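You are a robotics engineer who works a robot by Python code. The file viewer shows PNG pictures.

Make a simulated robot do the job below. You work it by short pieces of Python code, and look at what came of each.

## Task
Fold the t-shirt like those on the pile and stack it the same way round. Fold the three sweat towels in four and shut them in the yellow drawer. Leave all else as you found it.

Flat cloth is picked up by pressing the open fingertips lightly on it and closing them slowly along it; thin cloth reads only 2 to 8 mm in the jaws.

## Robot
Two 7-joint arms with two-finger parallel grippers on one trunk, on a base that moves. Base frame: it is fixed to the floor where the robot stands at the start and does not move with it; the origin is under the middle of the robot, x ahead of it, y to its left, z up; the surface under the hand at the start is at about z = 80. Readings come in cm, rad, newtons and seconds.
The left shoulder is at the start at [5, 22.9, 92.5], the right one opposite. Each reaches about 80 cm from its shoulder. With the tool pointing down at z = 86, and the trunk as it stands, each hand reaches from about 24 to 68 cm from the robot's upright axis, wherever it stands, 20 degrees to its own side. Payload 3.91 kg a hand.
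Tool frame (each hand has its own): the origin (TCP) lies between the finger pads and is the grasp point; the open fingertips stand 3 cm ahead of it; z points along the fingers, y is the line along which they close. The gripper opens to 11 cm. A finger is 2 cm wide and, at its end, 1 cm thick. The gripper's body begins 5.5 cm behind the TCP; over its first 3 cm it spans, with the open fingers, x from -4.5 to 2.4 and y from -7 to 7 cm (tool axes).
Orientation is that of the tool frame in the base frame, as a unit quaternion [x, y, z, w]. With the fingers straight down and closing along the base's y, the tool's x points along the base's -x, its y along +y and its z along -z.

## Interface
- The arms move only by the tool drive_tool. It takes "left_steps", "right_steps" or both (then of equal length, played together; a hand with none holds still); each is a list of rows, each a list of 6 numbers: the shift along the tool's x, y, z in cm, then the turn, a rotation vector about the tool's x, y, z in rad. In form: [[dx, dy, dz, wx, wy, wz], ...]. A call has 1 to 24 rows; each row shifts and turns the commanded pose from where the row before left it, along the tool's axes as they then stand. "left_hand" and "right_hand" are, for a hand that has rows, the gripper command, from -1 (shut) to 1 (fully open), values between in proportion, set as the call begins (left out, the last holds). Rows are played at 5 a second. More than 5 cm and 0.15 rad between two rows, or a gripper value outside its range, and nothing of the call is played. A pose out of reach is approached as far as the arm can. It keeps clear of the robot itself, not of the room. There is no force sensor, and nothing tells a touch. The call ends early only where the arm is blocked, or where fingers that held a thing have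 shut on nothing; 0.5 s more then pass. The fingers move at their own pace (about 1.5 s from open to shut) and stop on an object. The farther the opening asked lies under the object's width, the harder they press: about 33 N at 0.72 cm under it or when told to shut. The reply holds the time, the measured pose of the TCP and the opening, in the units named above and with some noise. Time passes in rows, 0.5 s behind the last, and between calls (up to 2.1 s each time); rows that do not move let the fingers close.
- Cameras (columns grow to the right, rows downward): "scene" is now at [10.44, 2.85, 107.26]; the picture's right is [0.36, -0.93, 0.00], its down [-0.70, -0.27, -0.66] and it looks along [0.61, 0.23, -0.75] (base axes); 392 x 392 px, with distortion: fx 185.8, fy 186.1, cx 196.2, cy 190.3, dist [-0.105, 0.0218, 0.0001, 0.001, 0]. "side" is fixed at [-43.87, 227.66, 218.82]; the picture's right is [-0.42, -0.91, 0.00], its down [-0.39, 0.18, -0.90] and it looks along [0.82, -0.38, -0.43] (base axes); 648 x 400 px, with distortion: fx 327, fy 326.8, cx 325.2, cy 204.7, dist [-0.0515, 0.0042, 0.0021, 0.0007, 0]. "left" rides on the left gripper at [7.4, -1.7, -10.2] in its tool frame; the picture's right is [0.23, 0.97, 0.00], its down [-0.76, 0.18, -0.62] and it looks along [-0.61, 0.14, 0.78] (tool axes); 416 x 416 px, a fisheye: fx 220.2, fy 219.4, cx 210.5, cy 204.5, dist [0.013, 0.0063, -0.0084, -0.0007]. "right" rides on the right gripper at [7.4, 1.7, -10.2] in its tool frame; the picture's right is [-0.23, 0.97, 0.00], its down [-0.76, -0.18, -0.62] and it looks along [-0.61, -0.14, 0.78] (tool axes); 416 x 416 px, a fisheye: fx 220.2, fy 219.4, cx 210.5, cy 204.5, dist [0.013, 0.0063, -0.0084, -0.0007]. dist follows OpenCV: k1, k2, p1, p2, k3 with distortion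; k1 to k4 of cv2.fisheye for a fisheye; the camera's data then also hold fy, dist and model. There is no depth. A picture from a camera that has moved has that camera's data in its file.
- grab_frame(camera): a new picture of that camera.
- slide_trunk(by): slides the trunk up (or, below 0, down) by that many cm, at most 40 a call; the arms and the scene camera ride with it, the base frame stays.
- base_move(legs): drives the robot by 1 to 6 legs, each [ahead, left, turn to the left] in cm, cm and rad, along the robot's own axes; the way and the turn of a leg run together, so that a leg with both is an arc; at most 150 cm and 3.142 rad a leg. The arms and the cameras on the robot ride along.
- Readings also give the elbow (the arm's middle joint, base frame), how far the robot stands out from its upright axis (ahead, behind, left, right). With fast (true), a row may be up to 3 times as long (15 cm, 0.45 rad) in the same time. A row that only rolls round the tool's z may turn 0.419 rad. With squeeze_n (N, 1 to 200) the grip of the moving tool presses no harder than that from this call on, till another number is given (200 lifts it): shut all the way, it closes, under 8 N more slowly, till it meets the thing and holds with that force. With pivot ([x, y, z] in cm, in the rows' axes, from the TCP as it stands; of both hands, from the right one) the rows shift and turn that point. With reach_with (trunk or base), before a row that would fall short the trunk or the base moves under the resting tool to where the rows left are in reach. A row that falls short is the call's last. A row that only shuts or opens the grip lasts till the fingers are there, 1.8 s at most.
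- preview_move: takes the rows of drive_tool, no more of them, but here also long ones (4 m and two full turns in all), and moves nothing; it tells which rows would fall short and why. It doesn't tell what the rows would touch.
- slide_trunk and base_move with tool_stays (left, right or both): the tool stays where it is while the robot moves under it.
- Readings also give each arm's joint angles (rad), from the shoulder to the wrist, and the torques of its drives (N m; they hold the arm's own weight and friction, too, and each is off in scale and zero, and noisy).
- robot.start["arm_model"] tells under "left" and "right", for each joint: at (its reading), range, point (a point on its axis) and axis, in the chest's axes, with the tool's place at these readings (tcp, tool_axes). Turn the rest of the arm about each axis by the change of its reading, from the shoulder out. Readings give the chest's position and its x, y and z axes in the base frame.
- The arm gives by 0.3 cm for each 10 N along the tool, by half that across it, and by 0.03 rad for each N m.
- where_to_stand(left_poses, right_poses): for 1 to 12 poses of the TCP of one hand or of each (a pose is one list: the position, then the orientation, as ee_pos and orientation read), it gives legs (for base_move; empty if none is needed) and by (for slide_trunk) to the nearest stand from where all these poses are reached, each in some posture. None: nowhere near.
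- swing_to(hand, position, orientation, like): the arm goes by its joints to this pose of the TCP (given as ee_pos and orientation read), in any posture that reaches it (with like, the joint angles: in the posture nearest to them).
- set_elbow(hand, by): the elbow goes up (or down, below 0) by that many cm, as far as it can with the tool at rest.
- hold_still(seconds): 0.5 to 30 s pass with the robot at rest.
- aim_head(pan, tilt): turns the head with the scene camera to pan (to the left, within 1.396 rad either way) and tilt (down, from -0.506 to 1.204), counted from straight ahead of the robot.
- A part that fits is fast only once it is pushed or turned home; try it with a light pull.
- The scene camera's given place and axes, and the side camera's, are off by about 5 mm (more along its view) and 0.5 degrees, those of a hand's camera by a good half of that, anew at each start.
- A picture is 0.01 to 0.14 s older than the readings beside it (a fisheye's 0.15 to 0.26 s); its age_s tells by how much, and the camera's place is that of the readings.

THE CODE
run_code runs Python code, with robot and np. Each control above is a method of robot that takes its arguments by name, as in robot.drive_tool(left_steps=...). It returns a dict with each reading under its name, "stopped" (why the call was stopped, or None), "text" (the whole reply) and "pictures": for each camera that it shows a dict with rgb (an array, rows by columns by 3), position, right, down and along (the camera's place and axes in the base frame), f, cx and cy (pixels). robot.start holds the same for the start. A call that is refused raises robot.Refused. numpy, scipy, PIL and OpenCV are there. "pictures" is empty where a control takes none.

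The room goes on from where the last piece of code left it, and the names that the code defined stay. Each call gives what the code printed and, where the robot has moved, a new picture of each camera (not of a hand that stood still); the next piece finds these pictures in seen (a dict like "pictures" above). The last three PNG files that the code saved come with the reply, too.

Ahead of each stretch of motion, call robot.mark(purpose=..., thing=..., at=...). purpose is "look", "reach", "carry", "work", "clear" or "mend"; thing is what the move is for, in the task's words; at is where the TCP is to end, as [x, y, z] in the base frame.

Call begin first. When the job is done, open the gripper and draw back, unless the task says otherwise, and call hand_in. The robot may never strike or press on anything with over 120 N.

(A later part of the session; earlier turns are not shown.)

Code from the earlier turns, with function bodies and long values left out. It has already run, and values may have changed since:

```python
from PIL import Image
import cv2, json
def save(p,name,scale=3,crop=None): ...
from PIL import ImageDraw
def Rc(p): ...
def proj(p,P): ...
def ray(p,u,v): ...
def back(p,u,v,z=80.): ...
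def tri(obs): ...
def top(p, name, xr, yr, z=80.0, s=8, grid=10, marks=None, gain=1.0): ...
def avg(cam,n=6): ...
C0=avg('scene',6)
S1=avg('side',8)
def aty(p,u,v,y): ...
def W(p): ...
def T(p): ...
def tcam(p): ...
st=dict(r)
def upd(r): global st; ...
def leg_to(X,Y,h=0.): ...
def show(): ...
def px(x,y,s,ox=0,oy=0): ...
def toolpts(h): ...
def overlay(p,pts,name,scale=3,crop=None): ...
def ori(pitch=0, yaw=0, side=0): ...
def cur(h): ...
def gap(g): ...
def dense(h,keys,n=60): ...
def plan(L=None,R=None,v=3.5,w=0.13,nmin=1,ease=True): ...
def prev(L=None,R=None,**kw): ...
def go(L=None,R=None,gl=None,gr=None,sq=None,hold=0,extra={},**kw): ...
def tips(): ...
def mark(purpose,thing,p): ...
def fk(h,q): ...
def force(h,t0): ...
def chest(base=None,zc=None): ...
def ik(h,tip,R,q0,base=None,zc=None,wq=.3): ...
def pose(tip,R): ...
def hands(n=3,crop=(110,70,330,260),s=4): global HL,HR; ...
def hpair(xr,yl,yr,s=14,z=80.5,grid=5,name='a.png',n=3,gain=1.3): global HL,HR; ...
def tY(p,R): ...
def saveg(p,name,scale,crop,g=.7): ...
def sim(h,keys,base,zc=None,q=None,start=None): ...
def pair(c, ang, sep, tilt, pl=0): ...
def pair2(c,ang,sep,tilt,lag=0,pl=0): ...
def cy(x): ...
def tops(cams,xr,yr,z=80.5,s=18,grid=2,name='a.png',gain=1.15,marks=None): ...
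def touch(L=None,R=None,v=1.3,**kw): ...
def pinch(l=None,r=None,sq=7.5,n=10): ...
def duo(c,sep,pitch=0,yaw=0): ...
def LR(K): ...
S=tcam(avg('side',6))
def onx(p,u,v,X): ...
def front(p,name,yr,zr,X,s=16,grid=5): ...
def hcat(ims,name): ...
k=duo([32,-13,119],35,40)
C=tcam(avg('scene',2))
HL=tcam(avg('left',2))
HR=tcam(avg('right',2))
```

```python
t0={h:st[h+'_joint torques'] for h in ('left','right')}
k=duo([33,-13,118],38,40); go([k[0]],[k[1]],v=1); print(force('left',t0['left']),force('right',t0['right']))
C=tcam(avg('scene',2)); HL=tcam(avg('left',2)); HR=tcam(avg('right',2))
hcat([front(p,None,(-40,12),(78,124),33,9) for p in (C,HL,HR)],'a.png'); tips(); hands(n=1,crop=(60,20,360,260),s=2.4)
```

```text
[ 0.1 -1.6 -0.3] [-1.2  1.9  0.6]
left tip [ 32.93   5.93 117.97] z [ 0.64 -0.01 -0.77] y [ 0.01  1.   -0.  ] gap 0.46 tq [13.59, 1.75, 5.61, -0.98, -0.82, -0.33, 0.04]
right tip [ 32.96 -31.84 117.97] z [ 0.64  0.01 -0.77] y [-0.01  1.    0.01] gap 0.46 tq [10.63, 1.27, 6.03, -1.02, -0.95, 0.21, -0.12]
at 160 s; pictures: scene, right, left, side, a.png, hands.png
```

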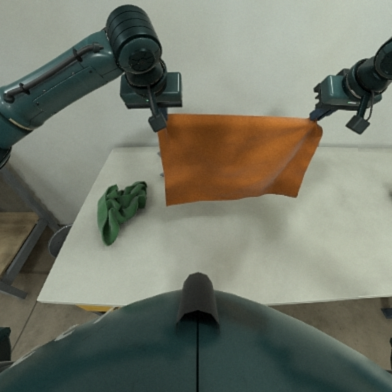

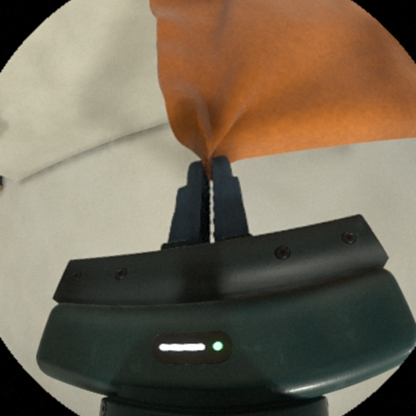

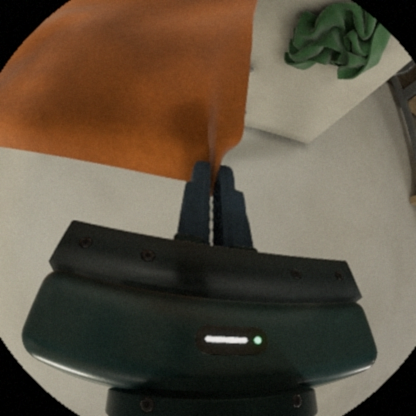

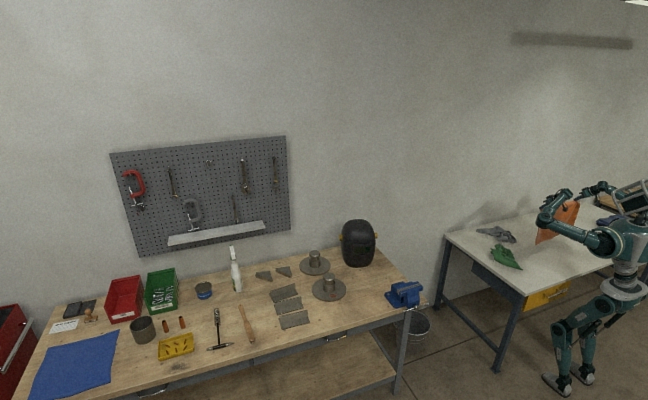

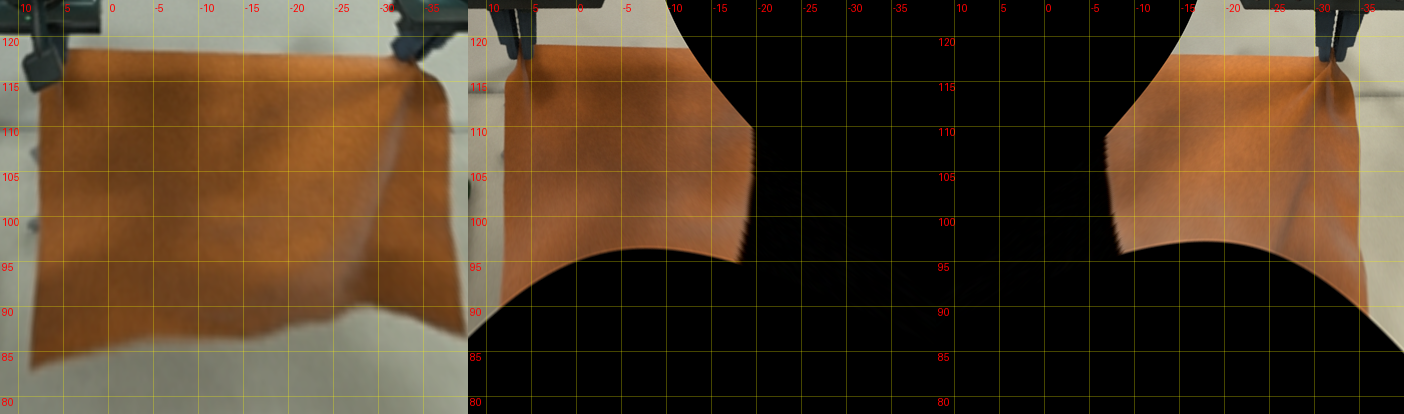

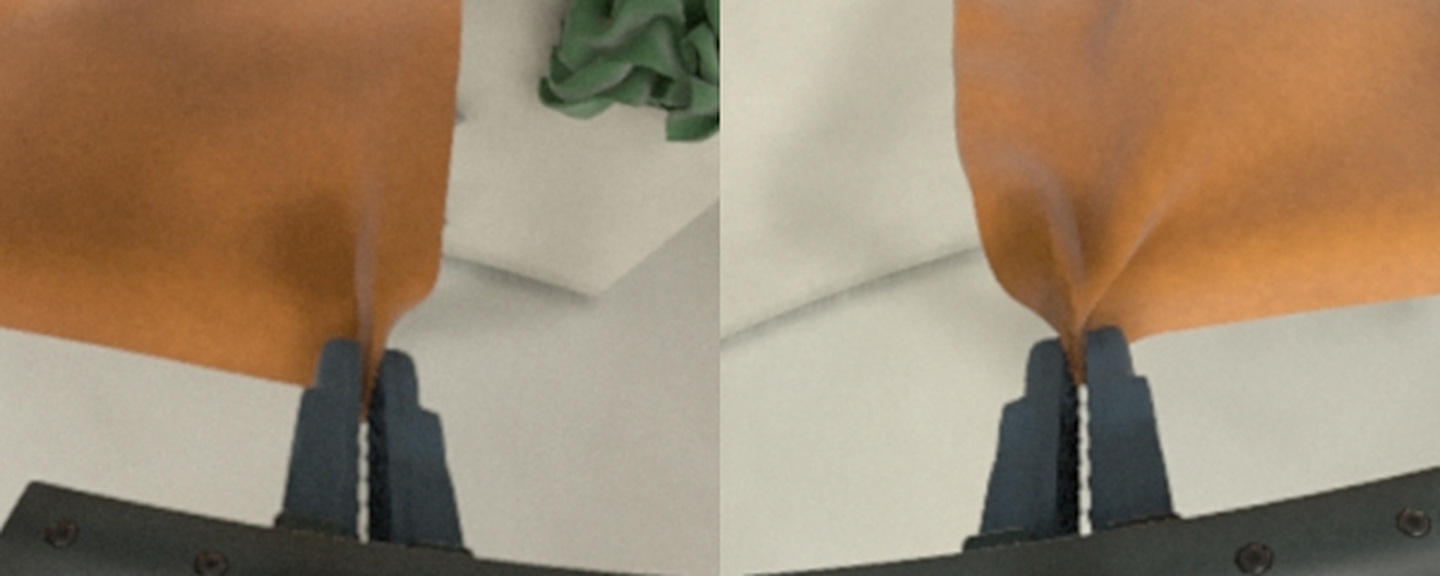

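```python
mark("work","orange towel, first fold",[19,-39,98])
sep=37.6
K=[duo([x,-20,z],sep,p) for x,z,p in [(41,113,42),(39,108.5,45),(31,103.5,48),(22,98.5,48),(17.5,96,45)]]
L,R=LR(K); r=prev(L,R,v=2.5)
if 'every row' in r['text']:
    go(L,R,v=2.5); tips()
    C=tcam(avg('scene',3)); save(C,'a.png',4,(110,110,370,310)); S=tcam(avg('side',6)); save(S,'b.png',8,(510,170,630,280)); hands(n=1,crop=(0,0,416,280),s=1.8)
```

```text
18 rows; every row is in reach
left tip [17.57 -1.11 96.04] z [ 0.71  0.   -0.71] y [-0.  1. -0.] gap 0.46 tq [10.39, 0.15, 4.64, 1.49, -0.45, -0.76, 0.03]
right tip [ 17.49 -38.88  96.01] z [ 0.71 -0.   -0.71] y [ 0.  1. -0.] gap 0.46 tq [4.09, 6.69, 4.75, 0.47, -0.54, -0.38, -0.14]
at 165 s; pictures: scene, right, left, side, a.png, b.png, hands.png
```

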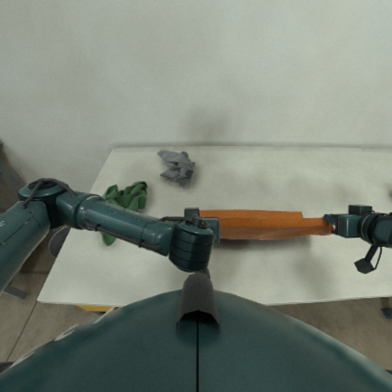

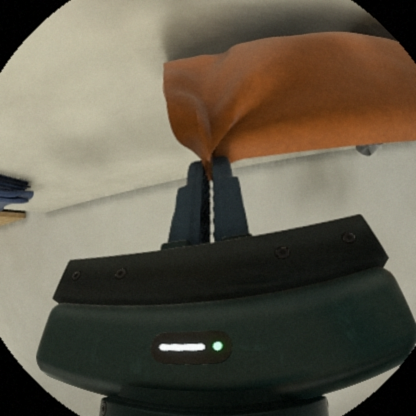

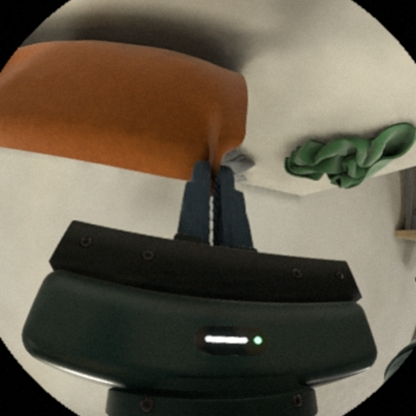

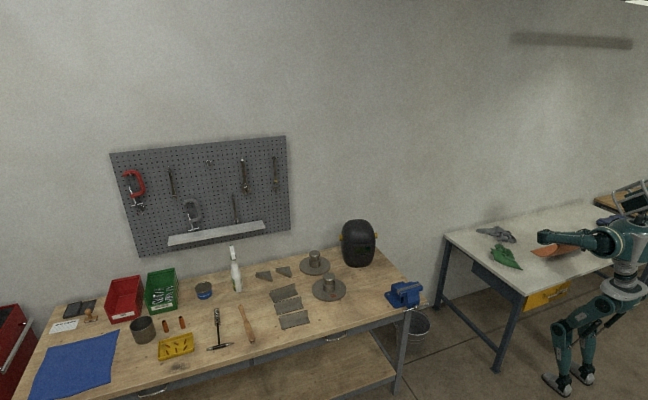

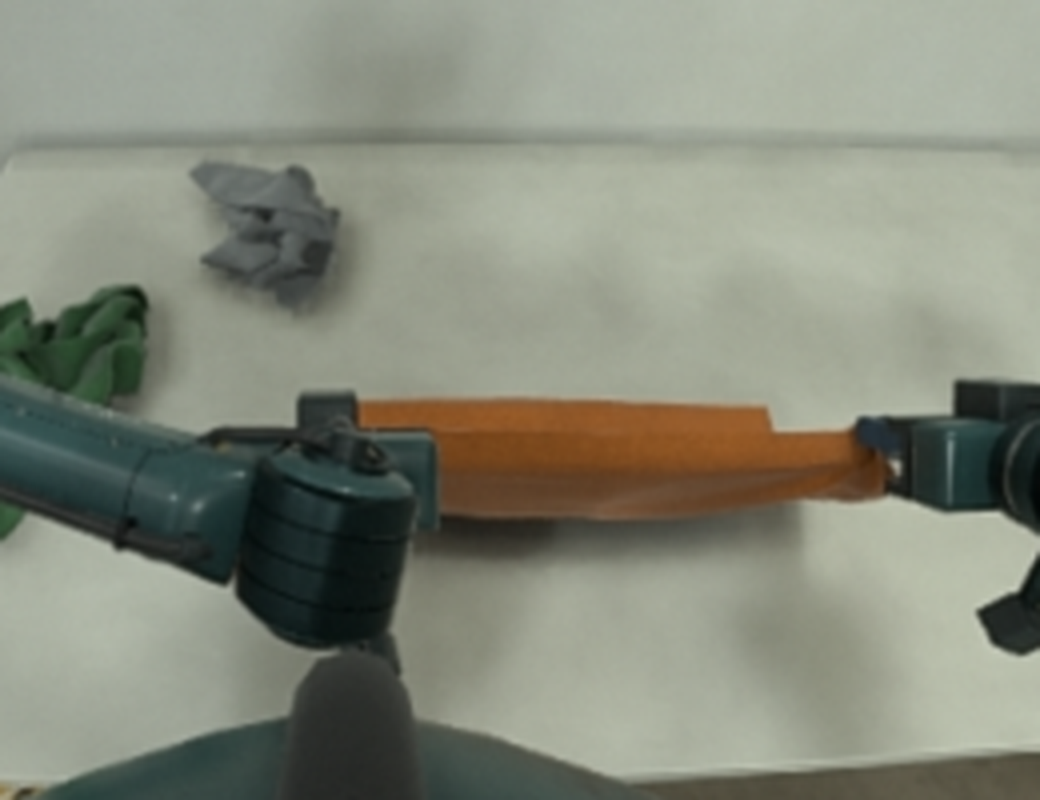

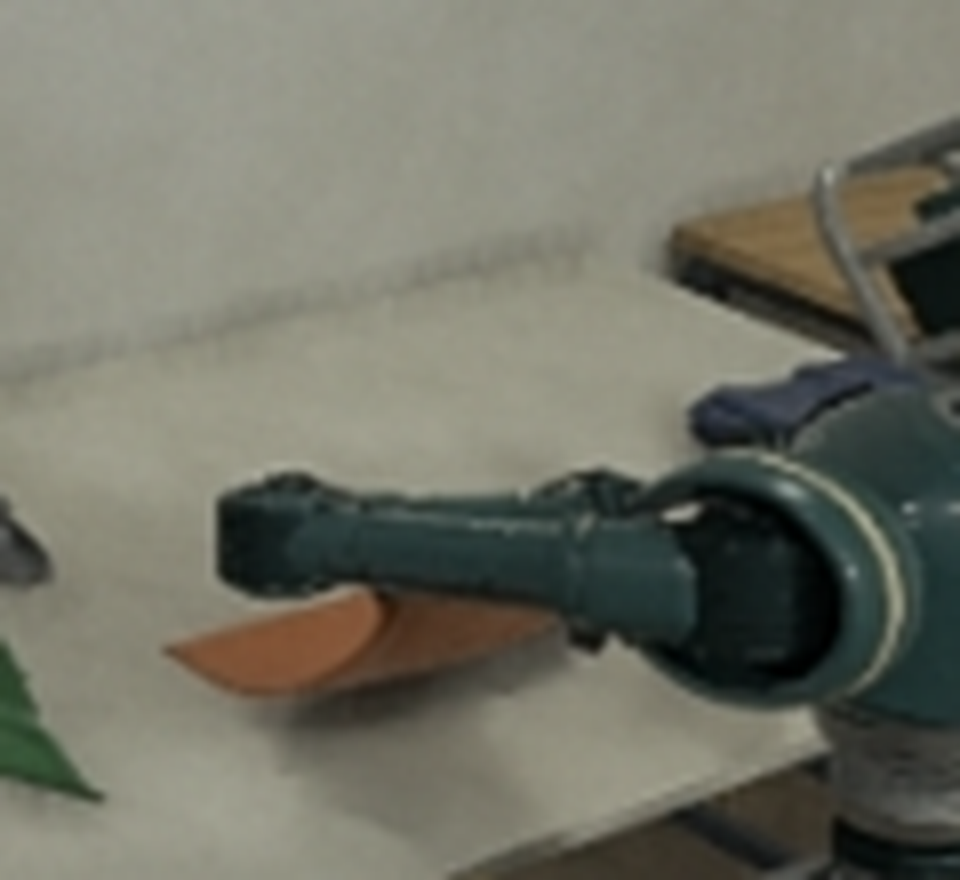

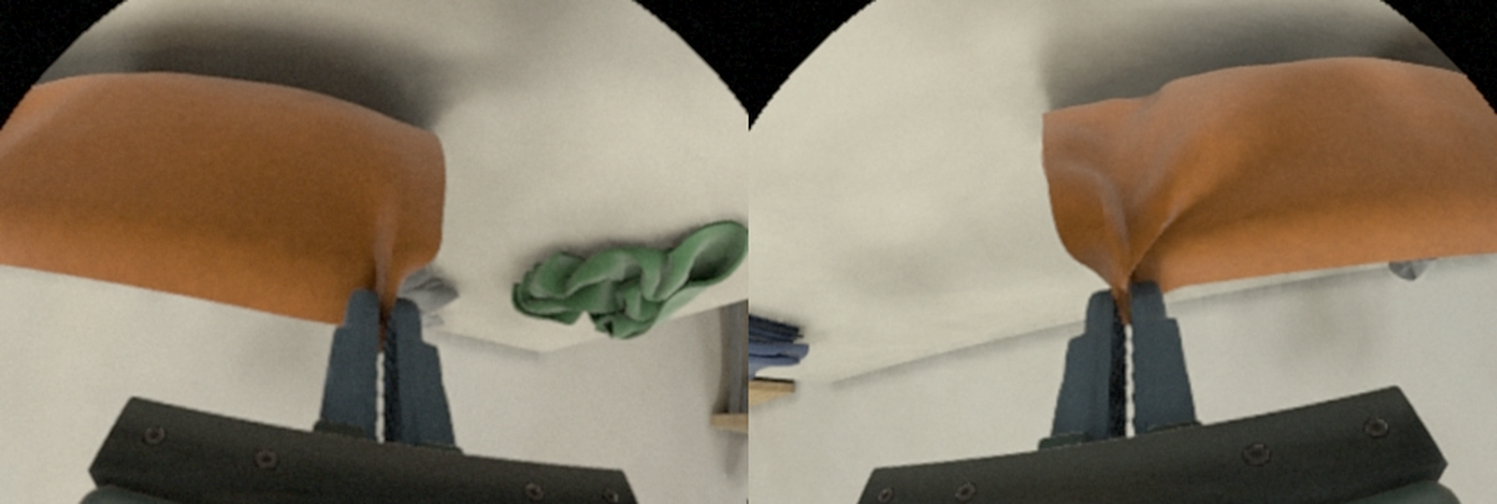

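```python
print(back(C,*px(768,407,4,110,110),80.3).round(1),back(C,*px(360,402,4,110,110),80.3).round(1),back(C,*px(560,398,4,110,110),80.3).round(1),back(S,*px(165,650,8,510,170),80.3).round(1))
K=[duo([x,-20,z],sep,p) for x,z,p in [(19.5,93,35),(24,90,20),(29,86.5,8)]]
L,R=LR(K); r=prev(L,R,v=2,w=.1)
if 'every row' in r['text']:
    go(L,R,v=2,w=.1); tips()
    C=tcam(avg('scene',4)); top(C,'b.png',(10,50),(-52,12),s=18,grid=2,z=80.3); hpair((12,44),(-12,10),(-50,-28),s=24,z=80.3,grid=2,gain=1.1); hands(n=1,crop=(0,0,416,280),s=1.8)
```

```text
[ 31.4 -44.6  80.3] [33.3 -3.9 80.3] [ 33.2 -23.6  80.3] [33.8  0.3 80.3]
10 rows; every row is in reach
left tip [28.94 -1.23 86.46] z [ 0.14  0.   -0.99] y [-0.  1.  0.] gap 0.46 tq [14.13, 1.07, 4.59, 1.12, -0.23, -0.35, 0.06]
right tip [ 29.   -38.93  86.5 ] z [ 0.14 -0.   -0.99] y [ 0.  1. -0.] gap 0.46 tq [11.46, 4.66, 5.32, -0.16, -0.52, -0.15, -0.04]
at 168 s; pictures: scene, right, left, side, b.png, a.png, hands.png
```

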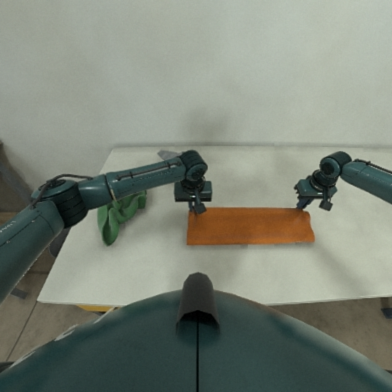

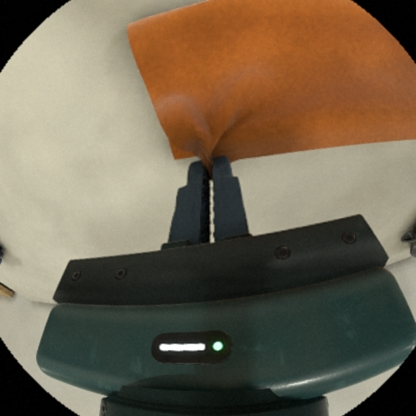

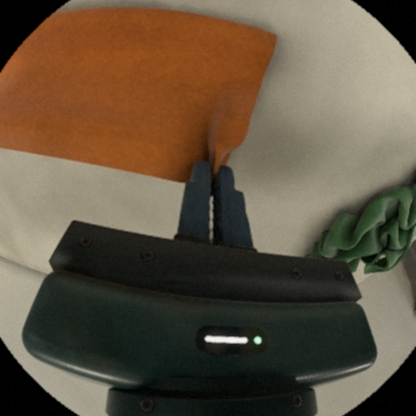

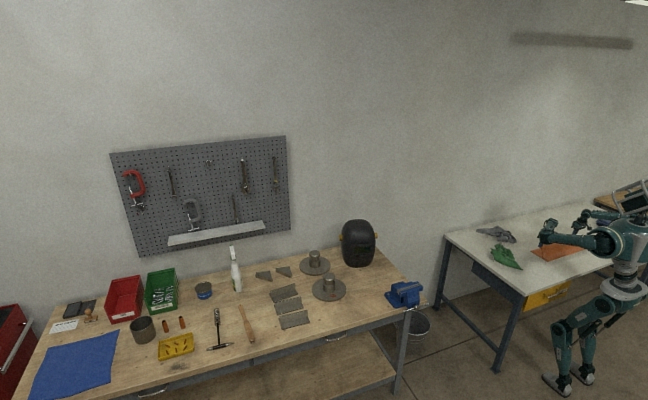

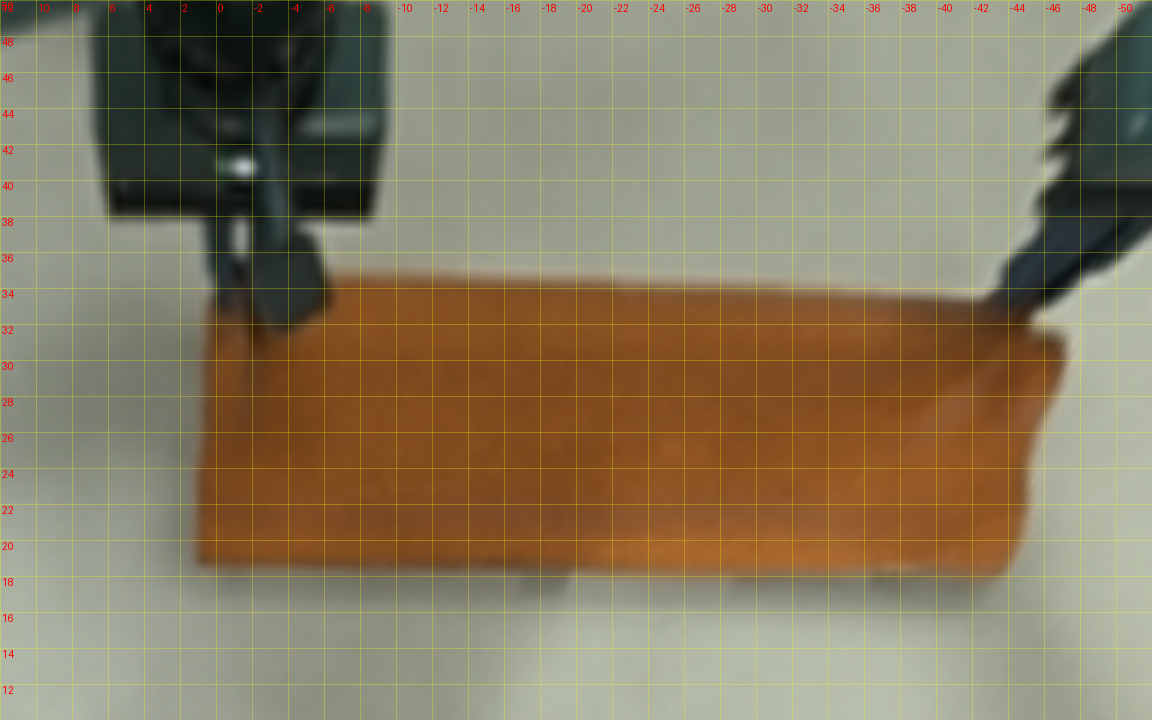

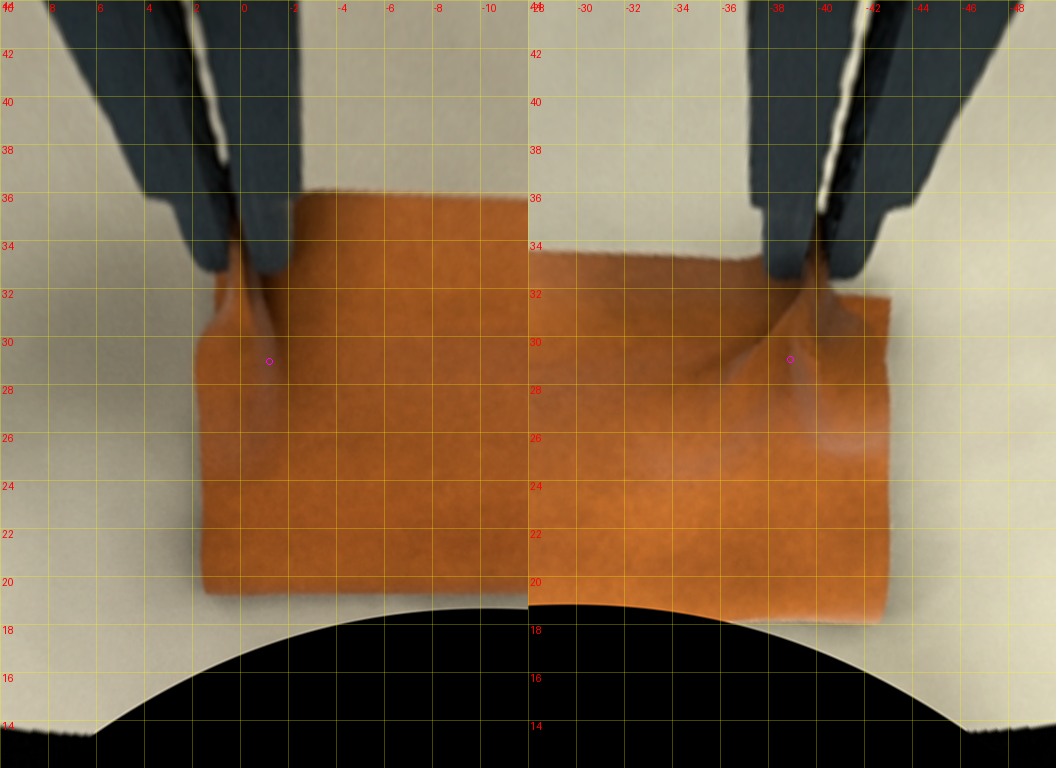

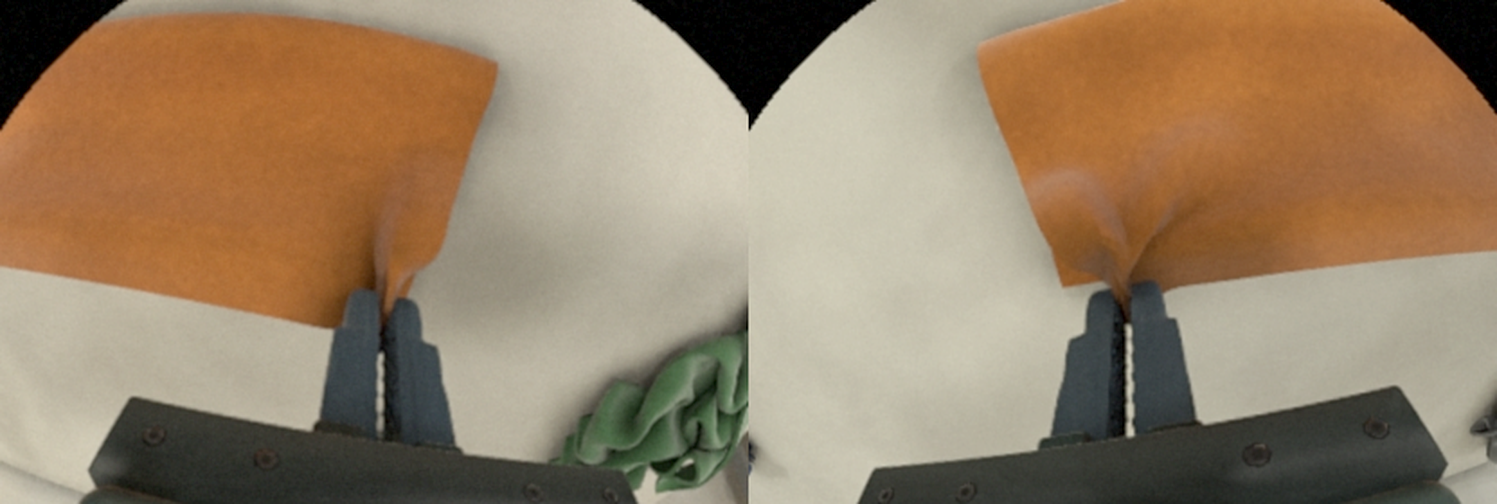

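```python
go([([32.1,-2.1,81.5],ori(0,-3))],[([30.8,-39.4,81.6],ori(15,-3))],v=1.6); 
hands(n=1,crop=(60,20,360,260),s=2.4); Image.open('hands.png').save('b.png')
mark("clear","orange towel",[28,-42,96])
go([([32.2,-0.9,81.5],None)],[([30.7,-40.6,81.6],None)],gl=4,gr=4,nmin=4,ease=False)
go([([32,-0.5,86],None),([28,3,97],ori(5))],[([30.7,-41,86],None),([26,-42,97],ori(5))]); 
hpair((12,44),(-22,10),(-50,-20),s=22,z=80.6,grid=2,gain=1.1)
```

```text
at 172 s; pictures: scene, right, left, side, hands.png, b.png, a.png
```

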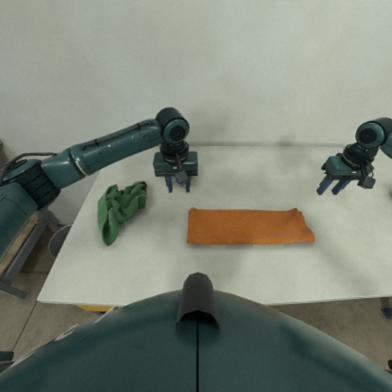

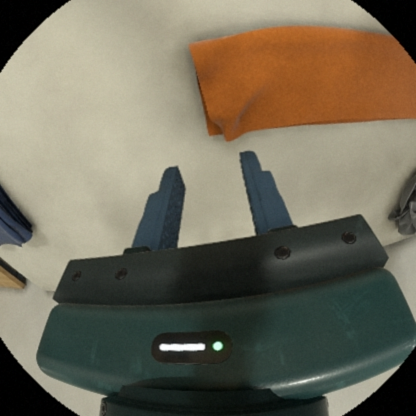

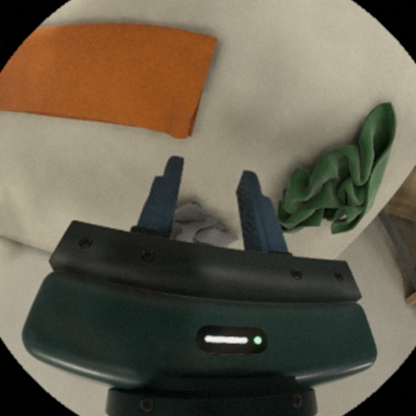

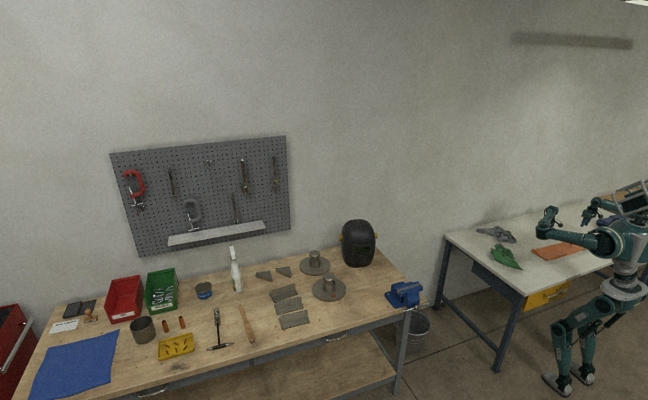

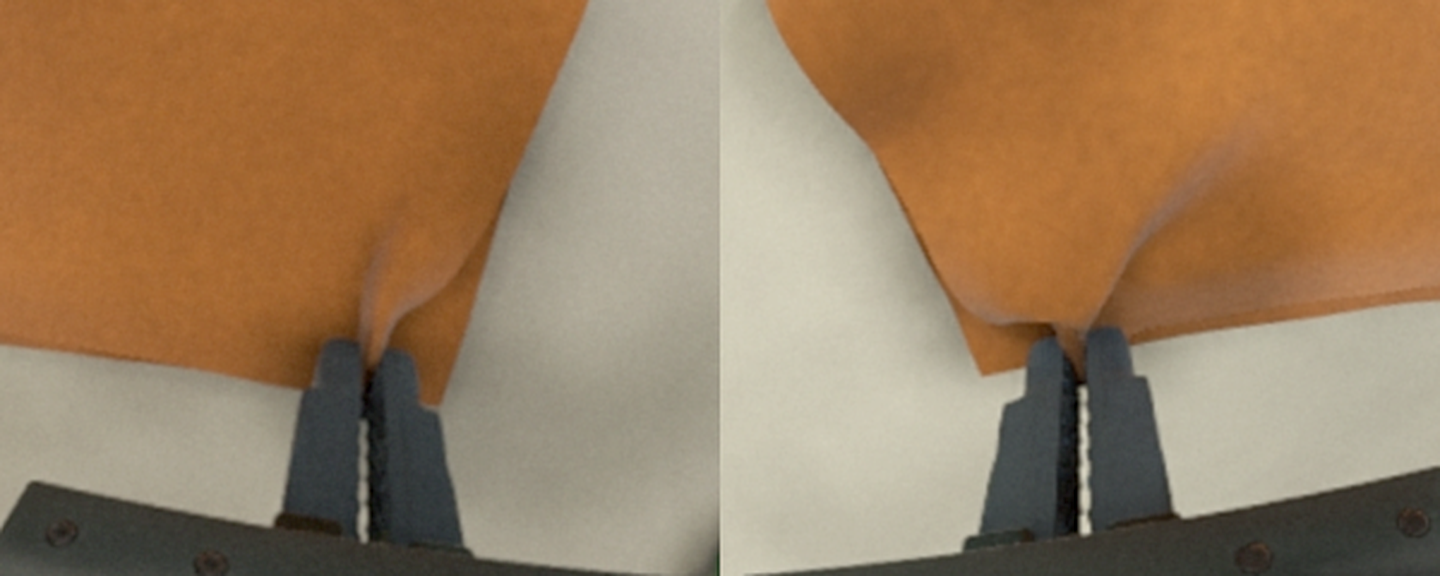

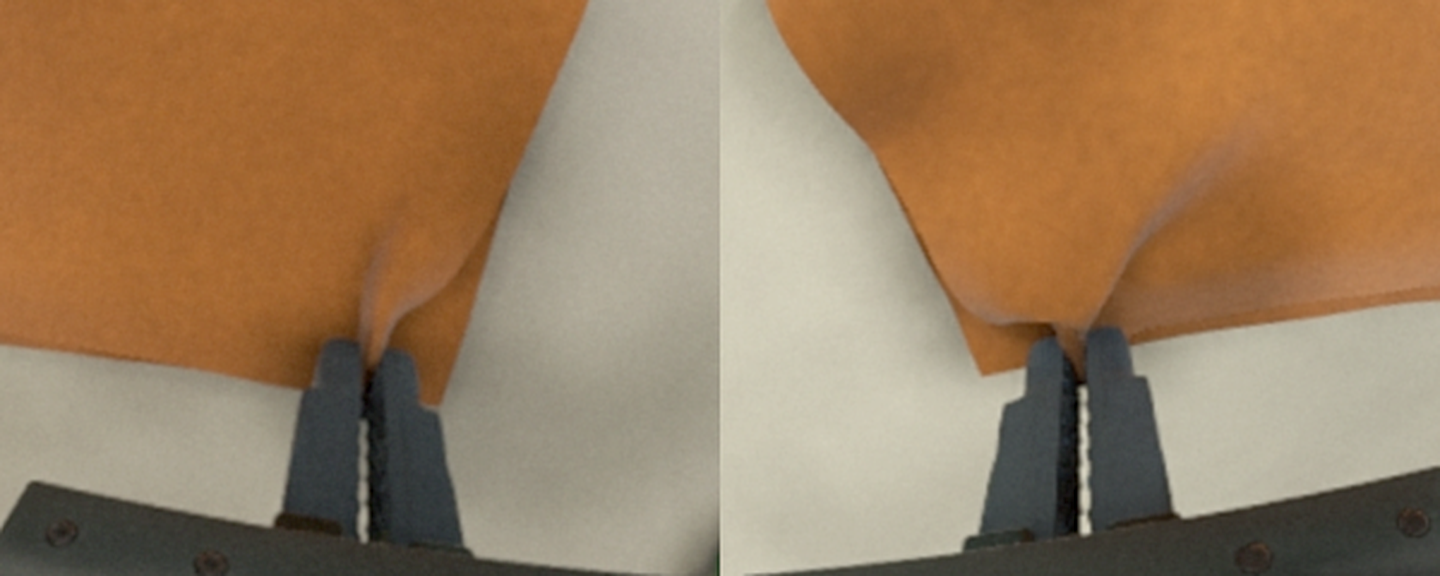

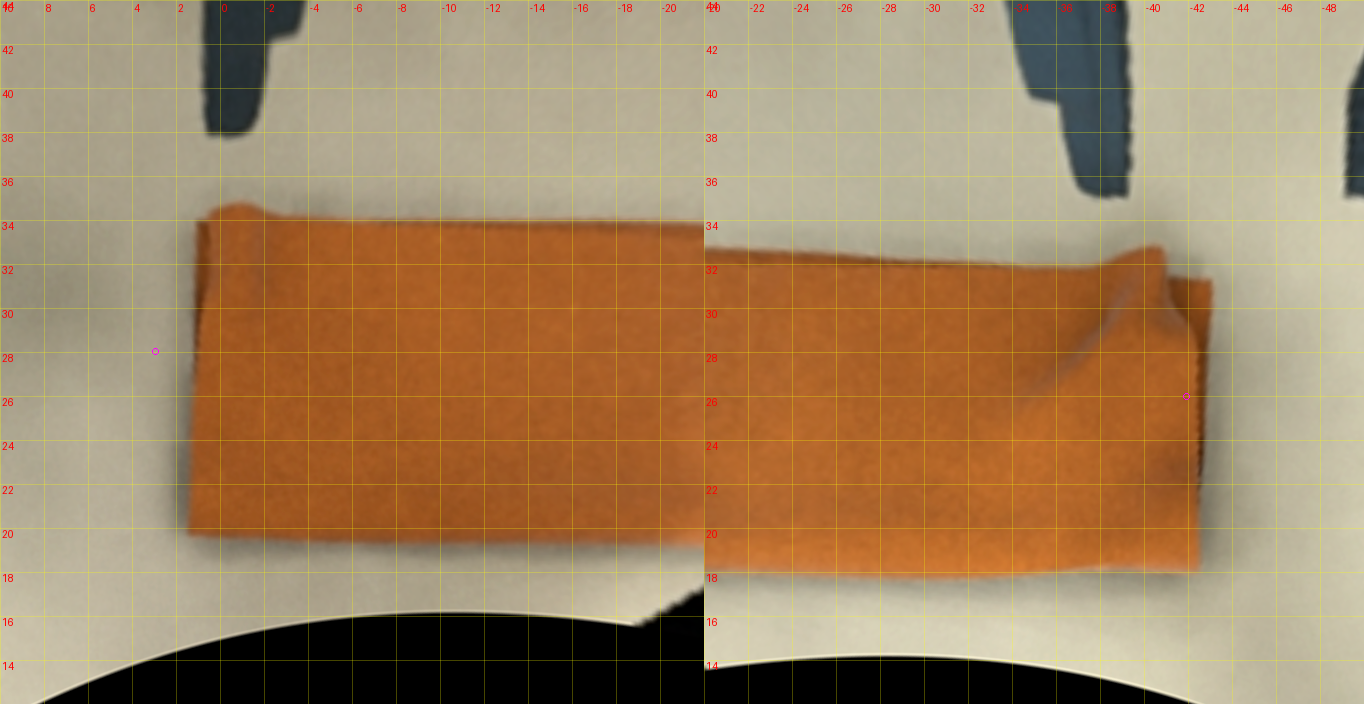

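```python
P0={k:tcam(v) for k,v in robot.start['pictures'].items()}; C0t=tcam(C0); S1t=tcam(S1)
save(P0['left'],'a.png',5,(0,100,300,250)); save(C0t,'b.png',8,(125,130,285,230)); save(P0['right'],'c.png',7,(215,50,416,110))
```

```text
at 172 s; pictures: a.png, b.png, c.png
```

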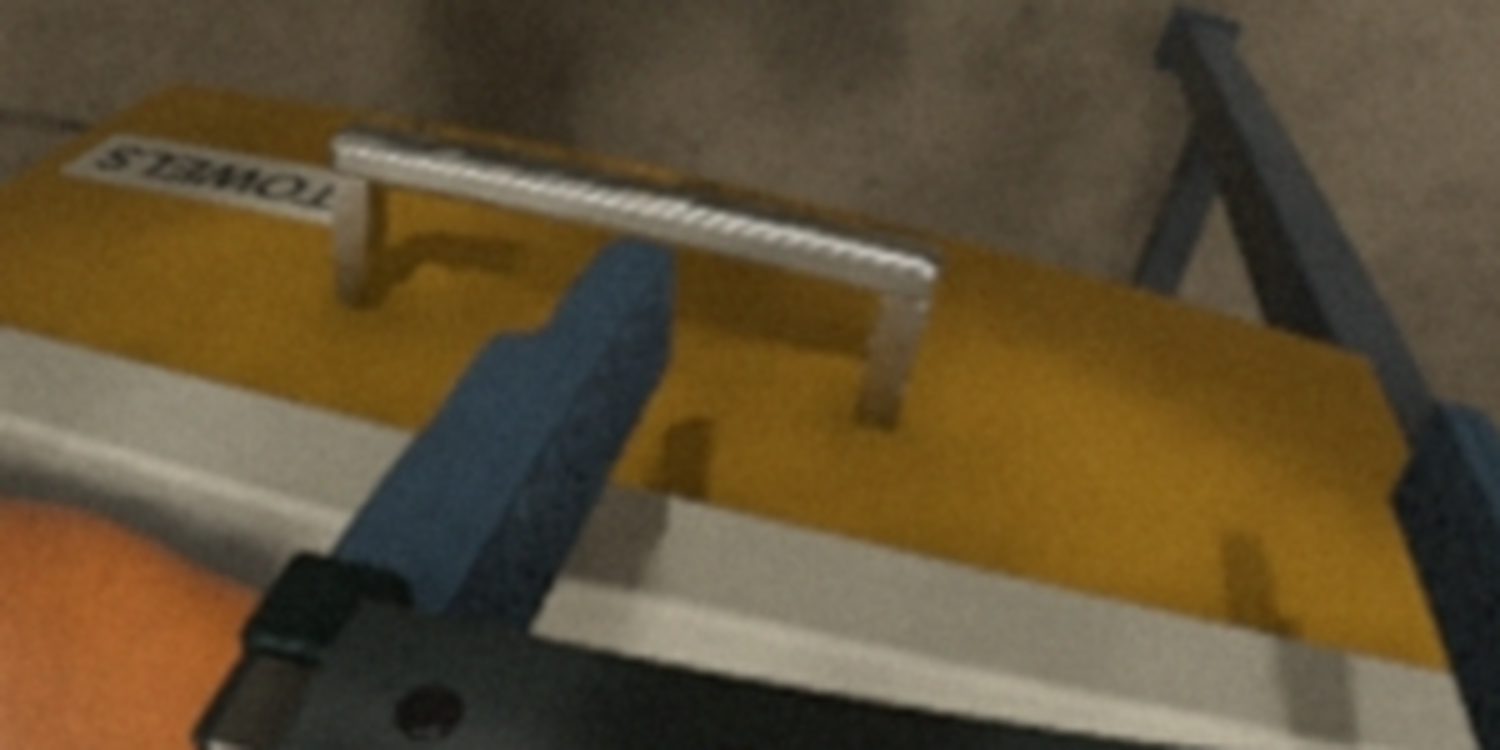

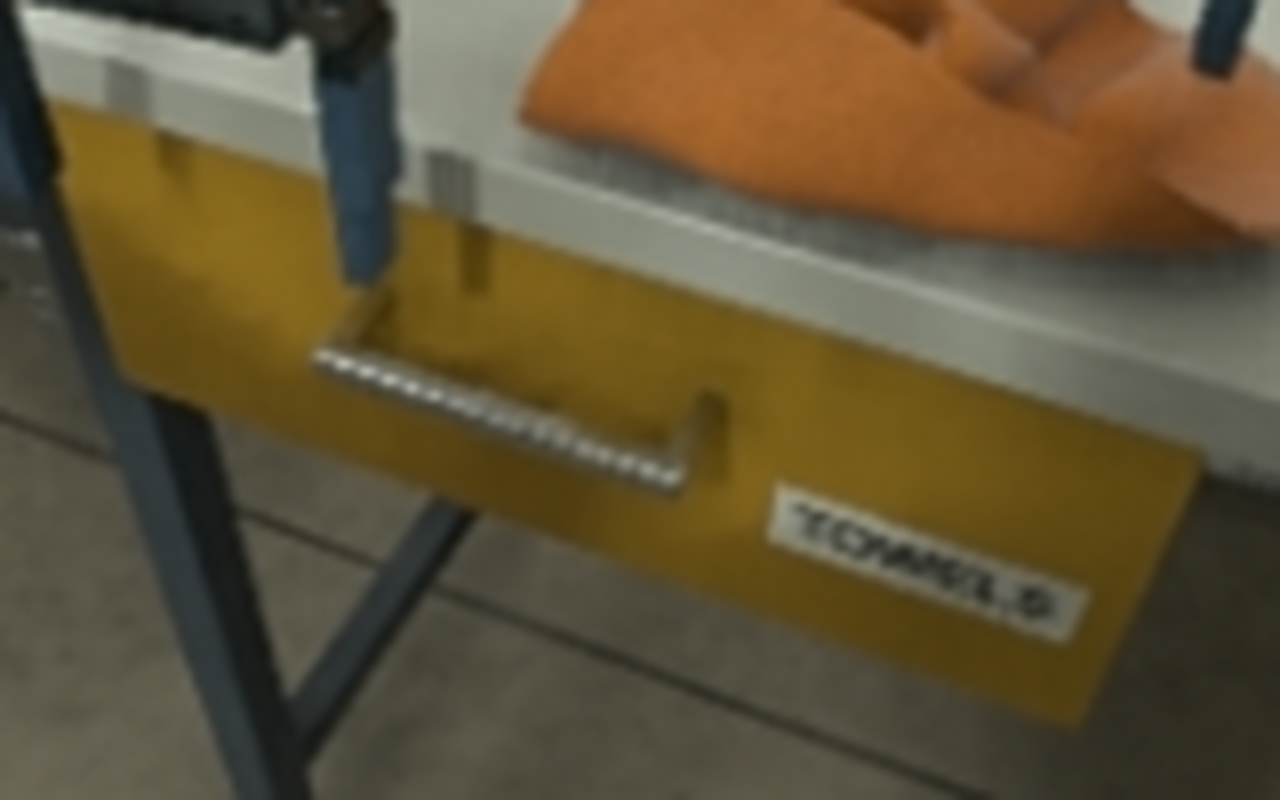

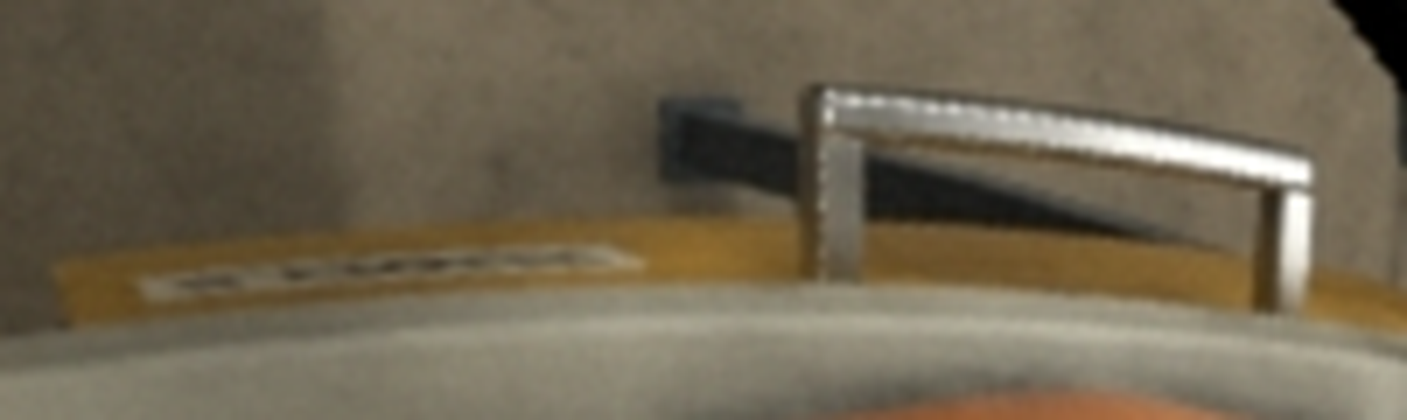

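```python
for n,a,b,c in [('barR',(338,152),(680,478),(815,108)),('barL',(935,272),(318,355),(1308,175)),('postR',(355,298),(712,402),None),('postL',(880,418),(378,295),None),('botR',(175,87),(1075,728),(55,265)),('botL',(1365,355),(128,378),None)]:
    ob=[(P0['left'],*px(*a,5,0,100)),(C0t,*px(*b,8,125,130))]+([(P0['right'],*px(*c,7,215,50))] if c else [])
    X,e=tri(ob); print(n,X.round(1),e)
print(onx(C0t,*px(1203,455,8,125,130),0.5).round(1))
```

```text
barR [-2.2 11.1 71.5] [array([-1.4, -5. ]), array([-1.2, -0.8]), array([-0.7,  3.4])]
barL [-2.4 24.6 71.8] [array([-1.5, -3.9]), array([-1.1, -0.9]), array([-0.7,  1.6])]
postR [ 2.3 11.3 70.7] [array([ 0.8, -1.6]), array([ 0.4, -0.7])]
postL [ 2.4 24.6 70.6] [array([ 0.9, -1.4]), array([ 0.4, -0.5])]
botR [ 2.  -3.7 60.1] [array([-1. , -3.6]), array([-1.5, -0.6]), array([-0.7,  3.3])]
botL [ 3.1 40.1 59. ] [array([-1. ,  0.5]), array([-0.5,  0.2])]
[ 0.5 -3.9 76.6]
at 172 s; pictures: none, as the robot has not moved
```

```python
b=(-54,-16,0)
for yaw in (-90,90):
  for pt in (55,70):
    print(yaw,pt); Rh=tY(pt,ori(0,yaw))
    sim('left',[([-8,0,92],tY(pt/3,ori(0,yaw/2))),([-11,14,80],tY(pt*.8,ori(0,yaw*.9))),([-7,18,73],Rh),([-1,18,70.7],Rh),([-15,18,70.7],Rh),([-28,18,70.7],Rh),([-32,18,72],Rh)],b)
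```

```text
-90 55
  left [-8  0 92] [ 1.27  0.79 -1.53  2.02  1.   -1.4   0.48] 0.0 0.0 elb [-27.  28. 115.]
  left [-11  14  80] [ 0.93  1.18 -1.83  2.04 -0.1  -0.85  0.32] 0.0 0.0 elb [-38.  35. 114.]
  left [-7 18 73] [ 0.76  1.03 -1.82  1.62 -0.63 -0.73  0.64] 0.0 0.0 elb [-37.  32. 109.]
  left [-1. 18. 71.] [ 0.8   0.87 -1.79  1.34 -0.62 -0.6   0.68] 0.0 0.0 elb [-34.  29. 107.]
  left [-15.  18.  71.] [ 0.61  1.07 -1.86  1.69 -0.82 -0.89  0.76] 0.0 0.0 elb [-40.  33. 108.]
  left [-28.  18.  71.] [ 0.4   1.14 -1.98  1.83 -1.04 -1.16  0.86] 0.0 0.0 elb [-44.  34. 108.]
  left [-32  18  72] [ 0.34  1.18 -2.02  1.88 -1.1  -1.25  0.87] 0.0 0.0 elb [-45.  35. 109.]
-90 70
  left [-8  0 92] [ 1.27  0.81 -1.57  2.08  0.89 -1.38  0.55] 0.0 0.0 elb [-27.  28. 115.]
  left [-11  14  80] [ 0.91  1.15 -1.95  1.99 -0.52 -0.96  0.64] 0.0 0.0 elb [-38.  34. 113.]
  left [-7 18 73] [ 0.77  0.91 -2.01  1.46 -0.95 -1.03  1.  ] 0.0 0.0 elb [-35.  30. 107.]
  left [-1. 18. 71.] [ 0.78  0.76 -1.99  1.18 -0.95 -0.9   1.1 ] 0.0 0.0 elb [-33.  27. 105.]
  left [-15.  18.  71.] [ 0.62  0.93 -2.06  1.51 -1.04 -1.21  1.03] 0.0 0.0 elb [-38.  31. 105.]
  left [-28.  18.  71.] [ 0.41  0.97 -2.14  1.6  -1.17 -1.5   1.04] 0.0 0.0 elb [-42.  32. 104.]
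  left [-32  18  72] [ 0.35  1.   -2.17  1.66 -1.21 -1.59  1.02] 0.0 0.0 elb [-44.  32. 105.]
90 55
  left [-8  0 92] [ 1.03  0.76 -1.24  2.01  0.9  -1.55  1.94] 0.0 0.0 elb [-28.  27. 110.]
  left [-11  14  80] [ 0.38  1.17 -1.17  2.04 -0.03 -0.83  2.85] 0.0 0.0 elb [-43.  35. 110.]
  left [-7 18 73] [-0.06  0.84 -0.62  1.62 -0.42 -0.44  2.94] 0.0 0.0 elb [-49.  29. 100.]
  left [-1. 18. 71.] [ 0.17  0.72 -0.72  1.34 -0.36 -0.35  2.88] 0.0 0.0 elb [-44.  26.  99.]
  left [-15.  18.  71.] [-0.41  0.71 -0.34  1.69 -0.65 -0.34  2.94] 0.0 0.0 elb [-57.  27.  99.]
  left [-28.  18.  71.] [-0.86  0.36  0.07  1.83 -0.85 -0.03  2.79] 0.0 0.0 elb [-70.  18. 102.]
  left [-32  18  72] [-0.99  0.26  0.17  1.88 -0.87  0.08  2.74] 0.0 0.0 elb [-73.  15. 104.]
90 70
  left [-8  0 92] [ 0.98  0.78 -1.23  2.07  0.79 -1.53  1.98] 0.0 0.0 elb [-29.  27. 110.]
  left [-11  14  80] [-0.05  1.05 -0.79  2.   -0.44 -0.75  2.94] 0.0 0.0 elb [-48.  33. 105.]
  left [-7 18 73] [-0.27  0.31  0.    1.47 -0.69  0.04  2.57] 0.0 0.0 elb [-55.  16.  93.]
  left [-1. 18. 71.] [-0.04  0.25 -0.    1.18 -0.72  0.12  2.53] 0.0 0.0 elb [-48.  15.  92.]
  left [-15.  18.  71.] [-0.46  0.17  0.17  1.51 -0.71  0.22  2.46] 0.0 0.0 elb [-61.  12.  94.]
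  left [-28.  18.  71.] [-0.76  0.03  0.33  1.61 -0.66  0.48  2.33] 0.0 0.0 elb [-69.   8.  98.]
  left [-32  18  72] [-0.86 -0.01  0.36  1.66 -0.64  0.55  2.31] 0.0 0.0 elb [-71.   7. 101.]
at 172 s; pictures: none, as the robot has not moved
```

```python
mark("reach","yellow drawer handle",[-9,18,73.5])
upd(robot.base_move(legs=[leg_to(-54,-16)])); show()
Rh=tY(70,ori(0,-90))
L=[([-9,2,90],tY(25,ori(0,-45))),([-11,15,78],tY(60,ori(0,-85))),([-7,17.9,73],Rh)]
r=prev(L)
if 'every row' in r['text']:
    go(L,gl=5); tips()
    HL=tcam(avg('left',4)); overlay(HL,[[-2.3,11.1,71.3],[-2.3,24.6,71.3],[-2.3,17.9,71.3],[2.2,11.3,71.3]],'a.png',2.5); C=tcam(avg('scene',4)); overlay(C,[[-2.3,11.1,71.3],[-2.3,24.6,71.3]],'b.png',6,(40,170,200,310))
```

```text
t 174.4 base [-53.8 -16.4] 0.006 chest z 122.09
left [ -3.32 -10.7   99.94] z [ 0.09  0.   -1.  ] y [-0.03  1.    0.  ] gap 4.05 elb [-20.  15. 115.] q [ 1.33  0.34 -1.33  1.5   1.24 -1.67  1.14]
right [ -4.31 -55.64  99.96] z [ 0.09  0.   -1.  ] y [-0.02  1.    0.  ] gap 4.05 elb [-34. -66. 119.] q [ 1.31  1.13 -1.33  1.57  1.43 -1.5   0.4 ]
18 rows; every row is in reach
left tip [-7.11 17.83 73.  ] z [ 0.94  0.   -0.34] y [0.34 0.   0.94] gap 5.04 tq [8.07, 6.48, 2.83, 1.76, -0.33, -0.7, -0.05]
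right tip [ -4.15 -55.67  97.01] z [ 0.09  0.   -1.  ] y [-0.02  1.    0.  ] gap 4.05 tq [10.91, 2.65, 6.57, 0.5, 0.01, 0.09, 0.0]
at 179 s; pictures: scene, right, left, side, a.png, b.png
```

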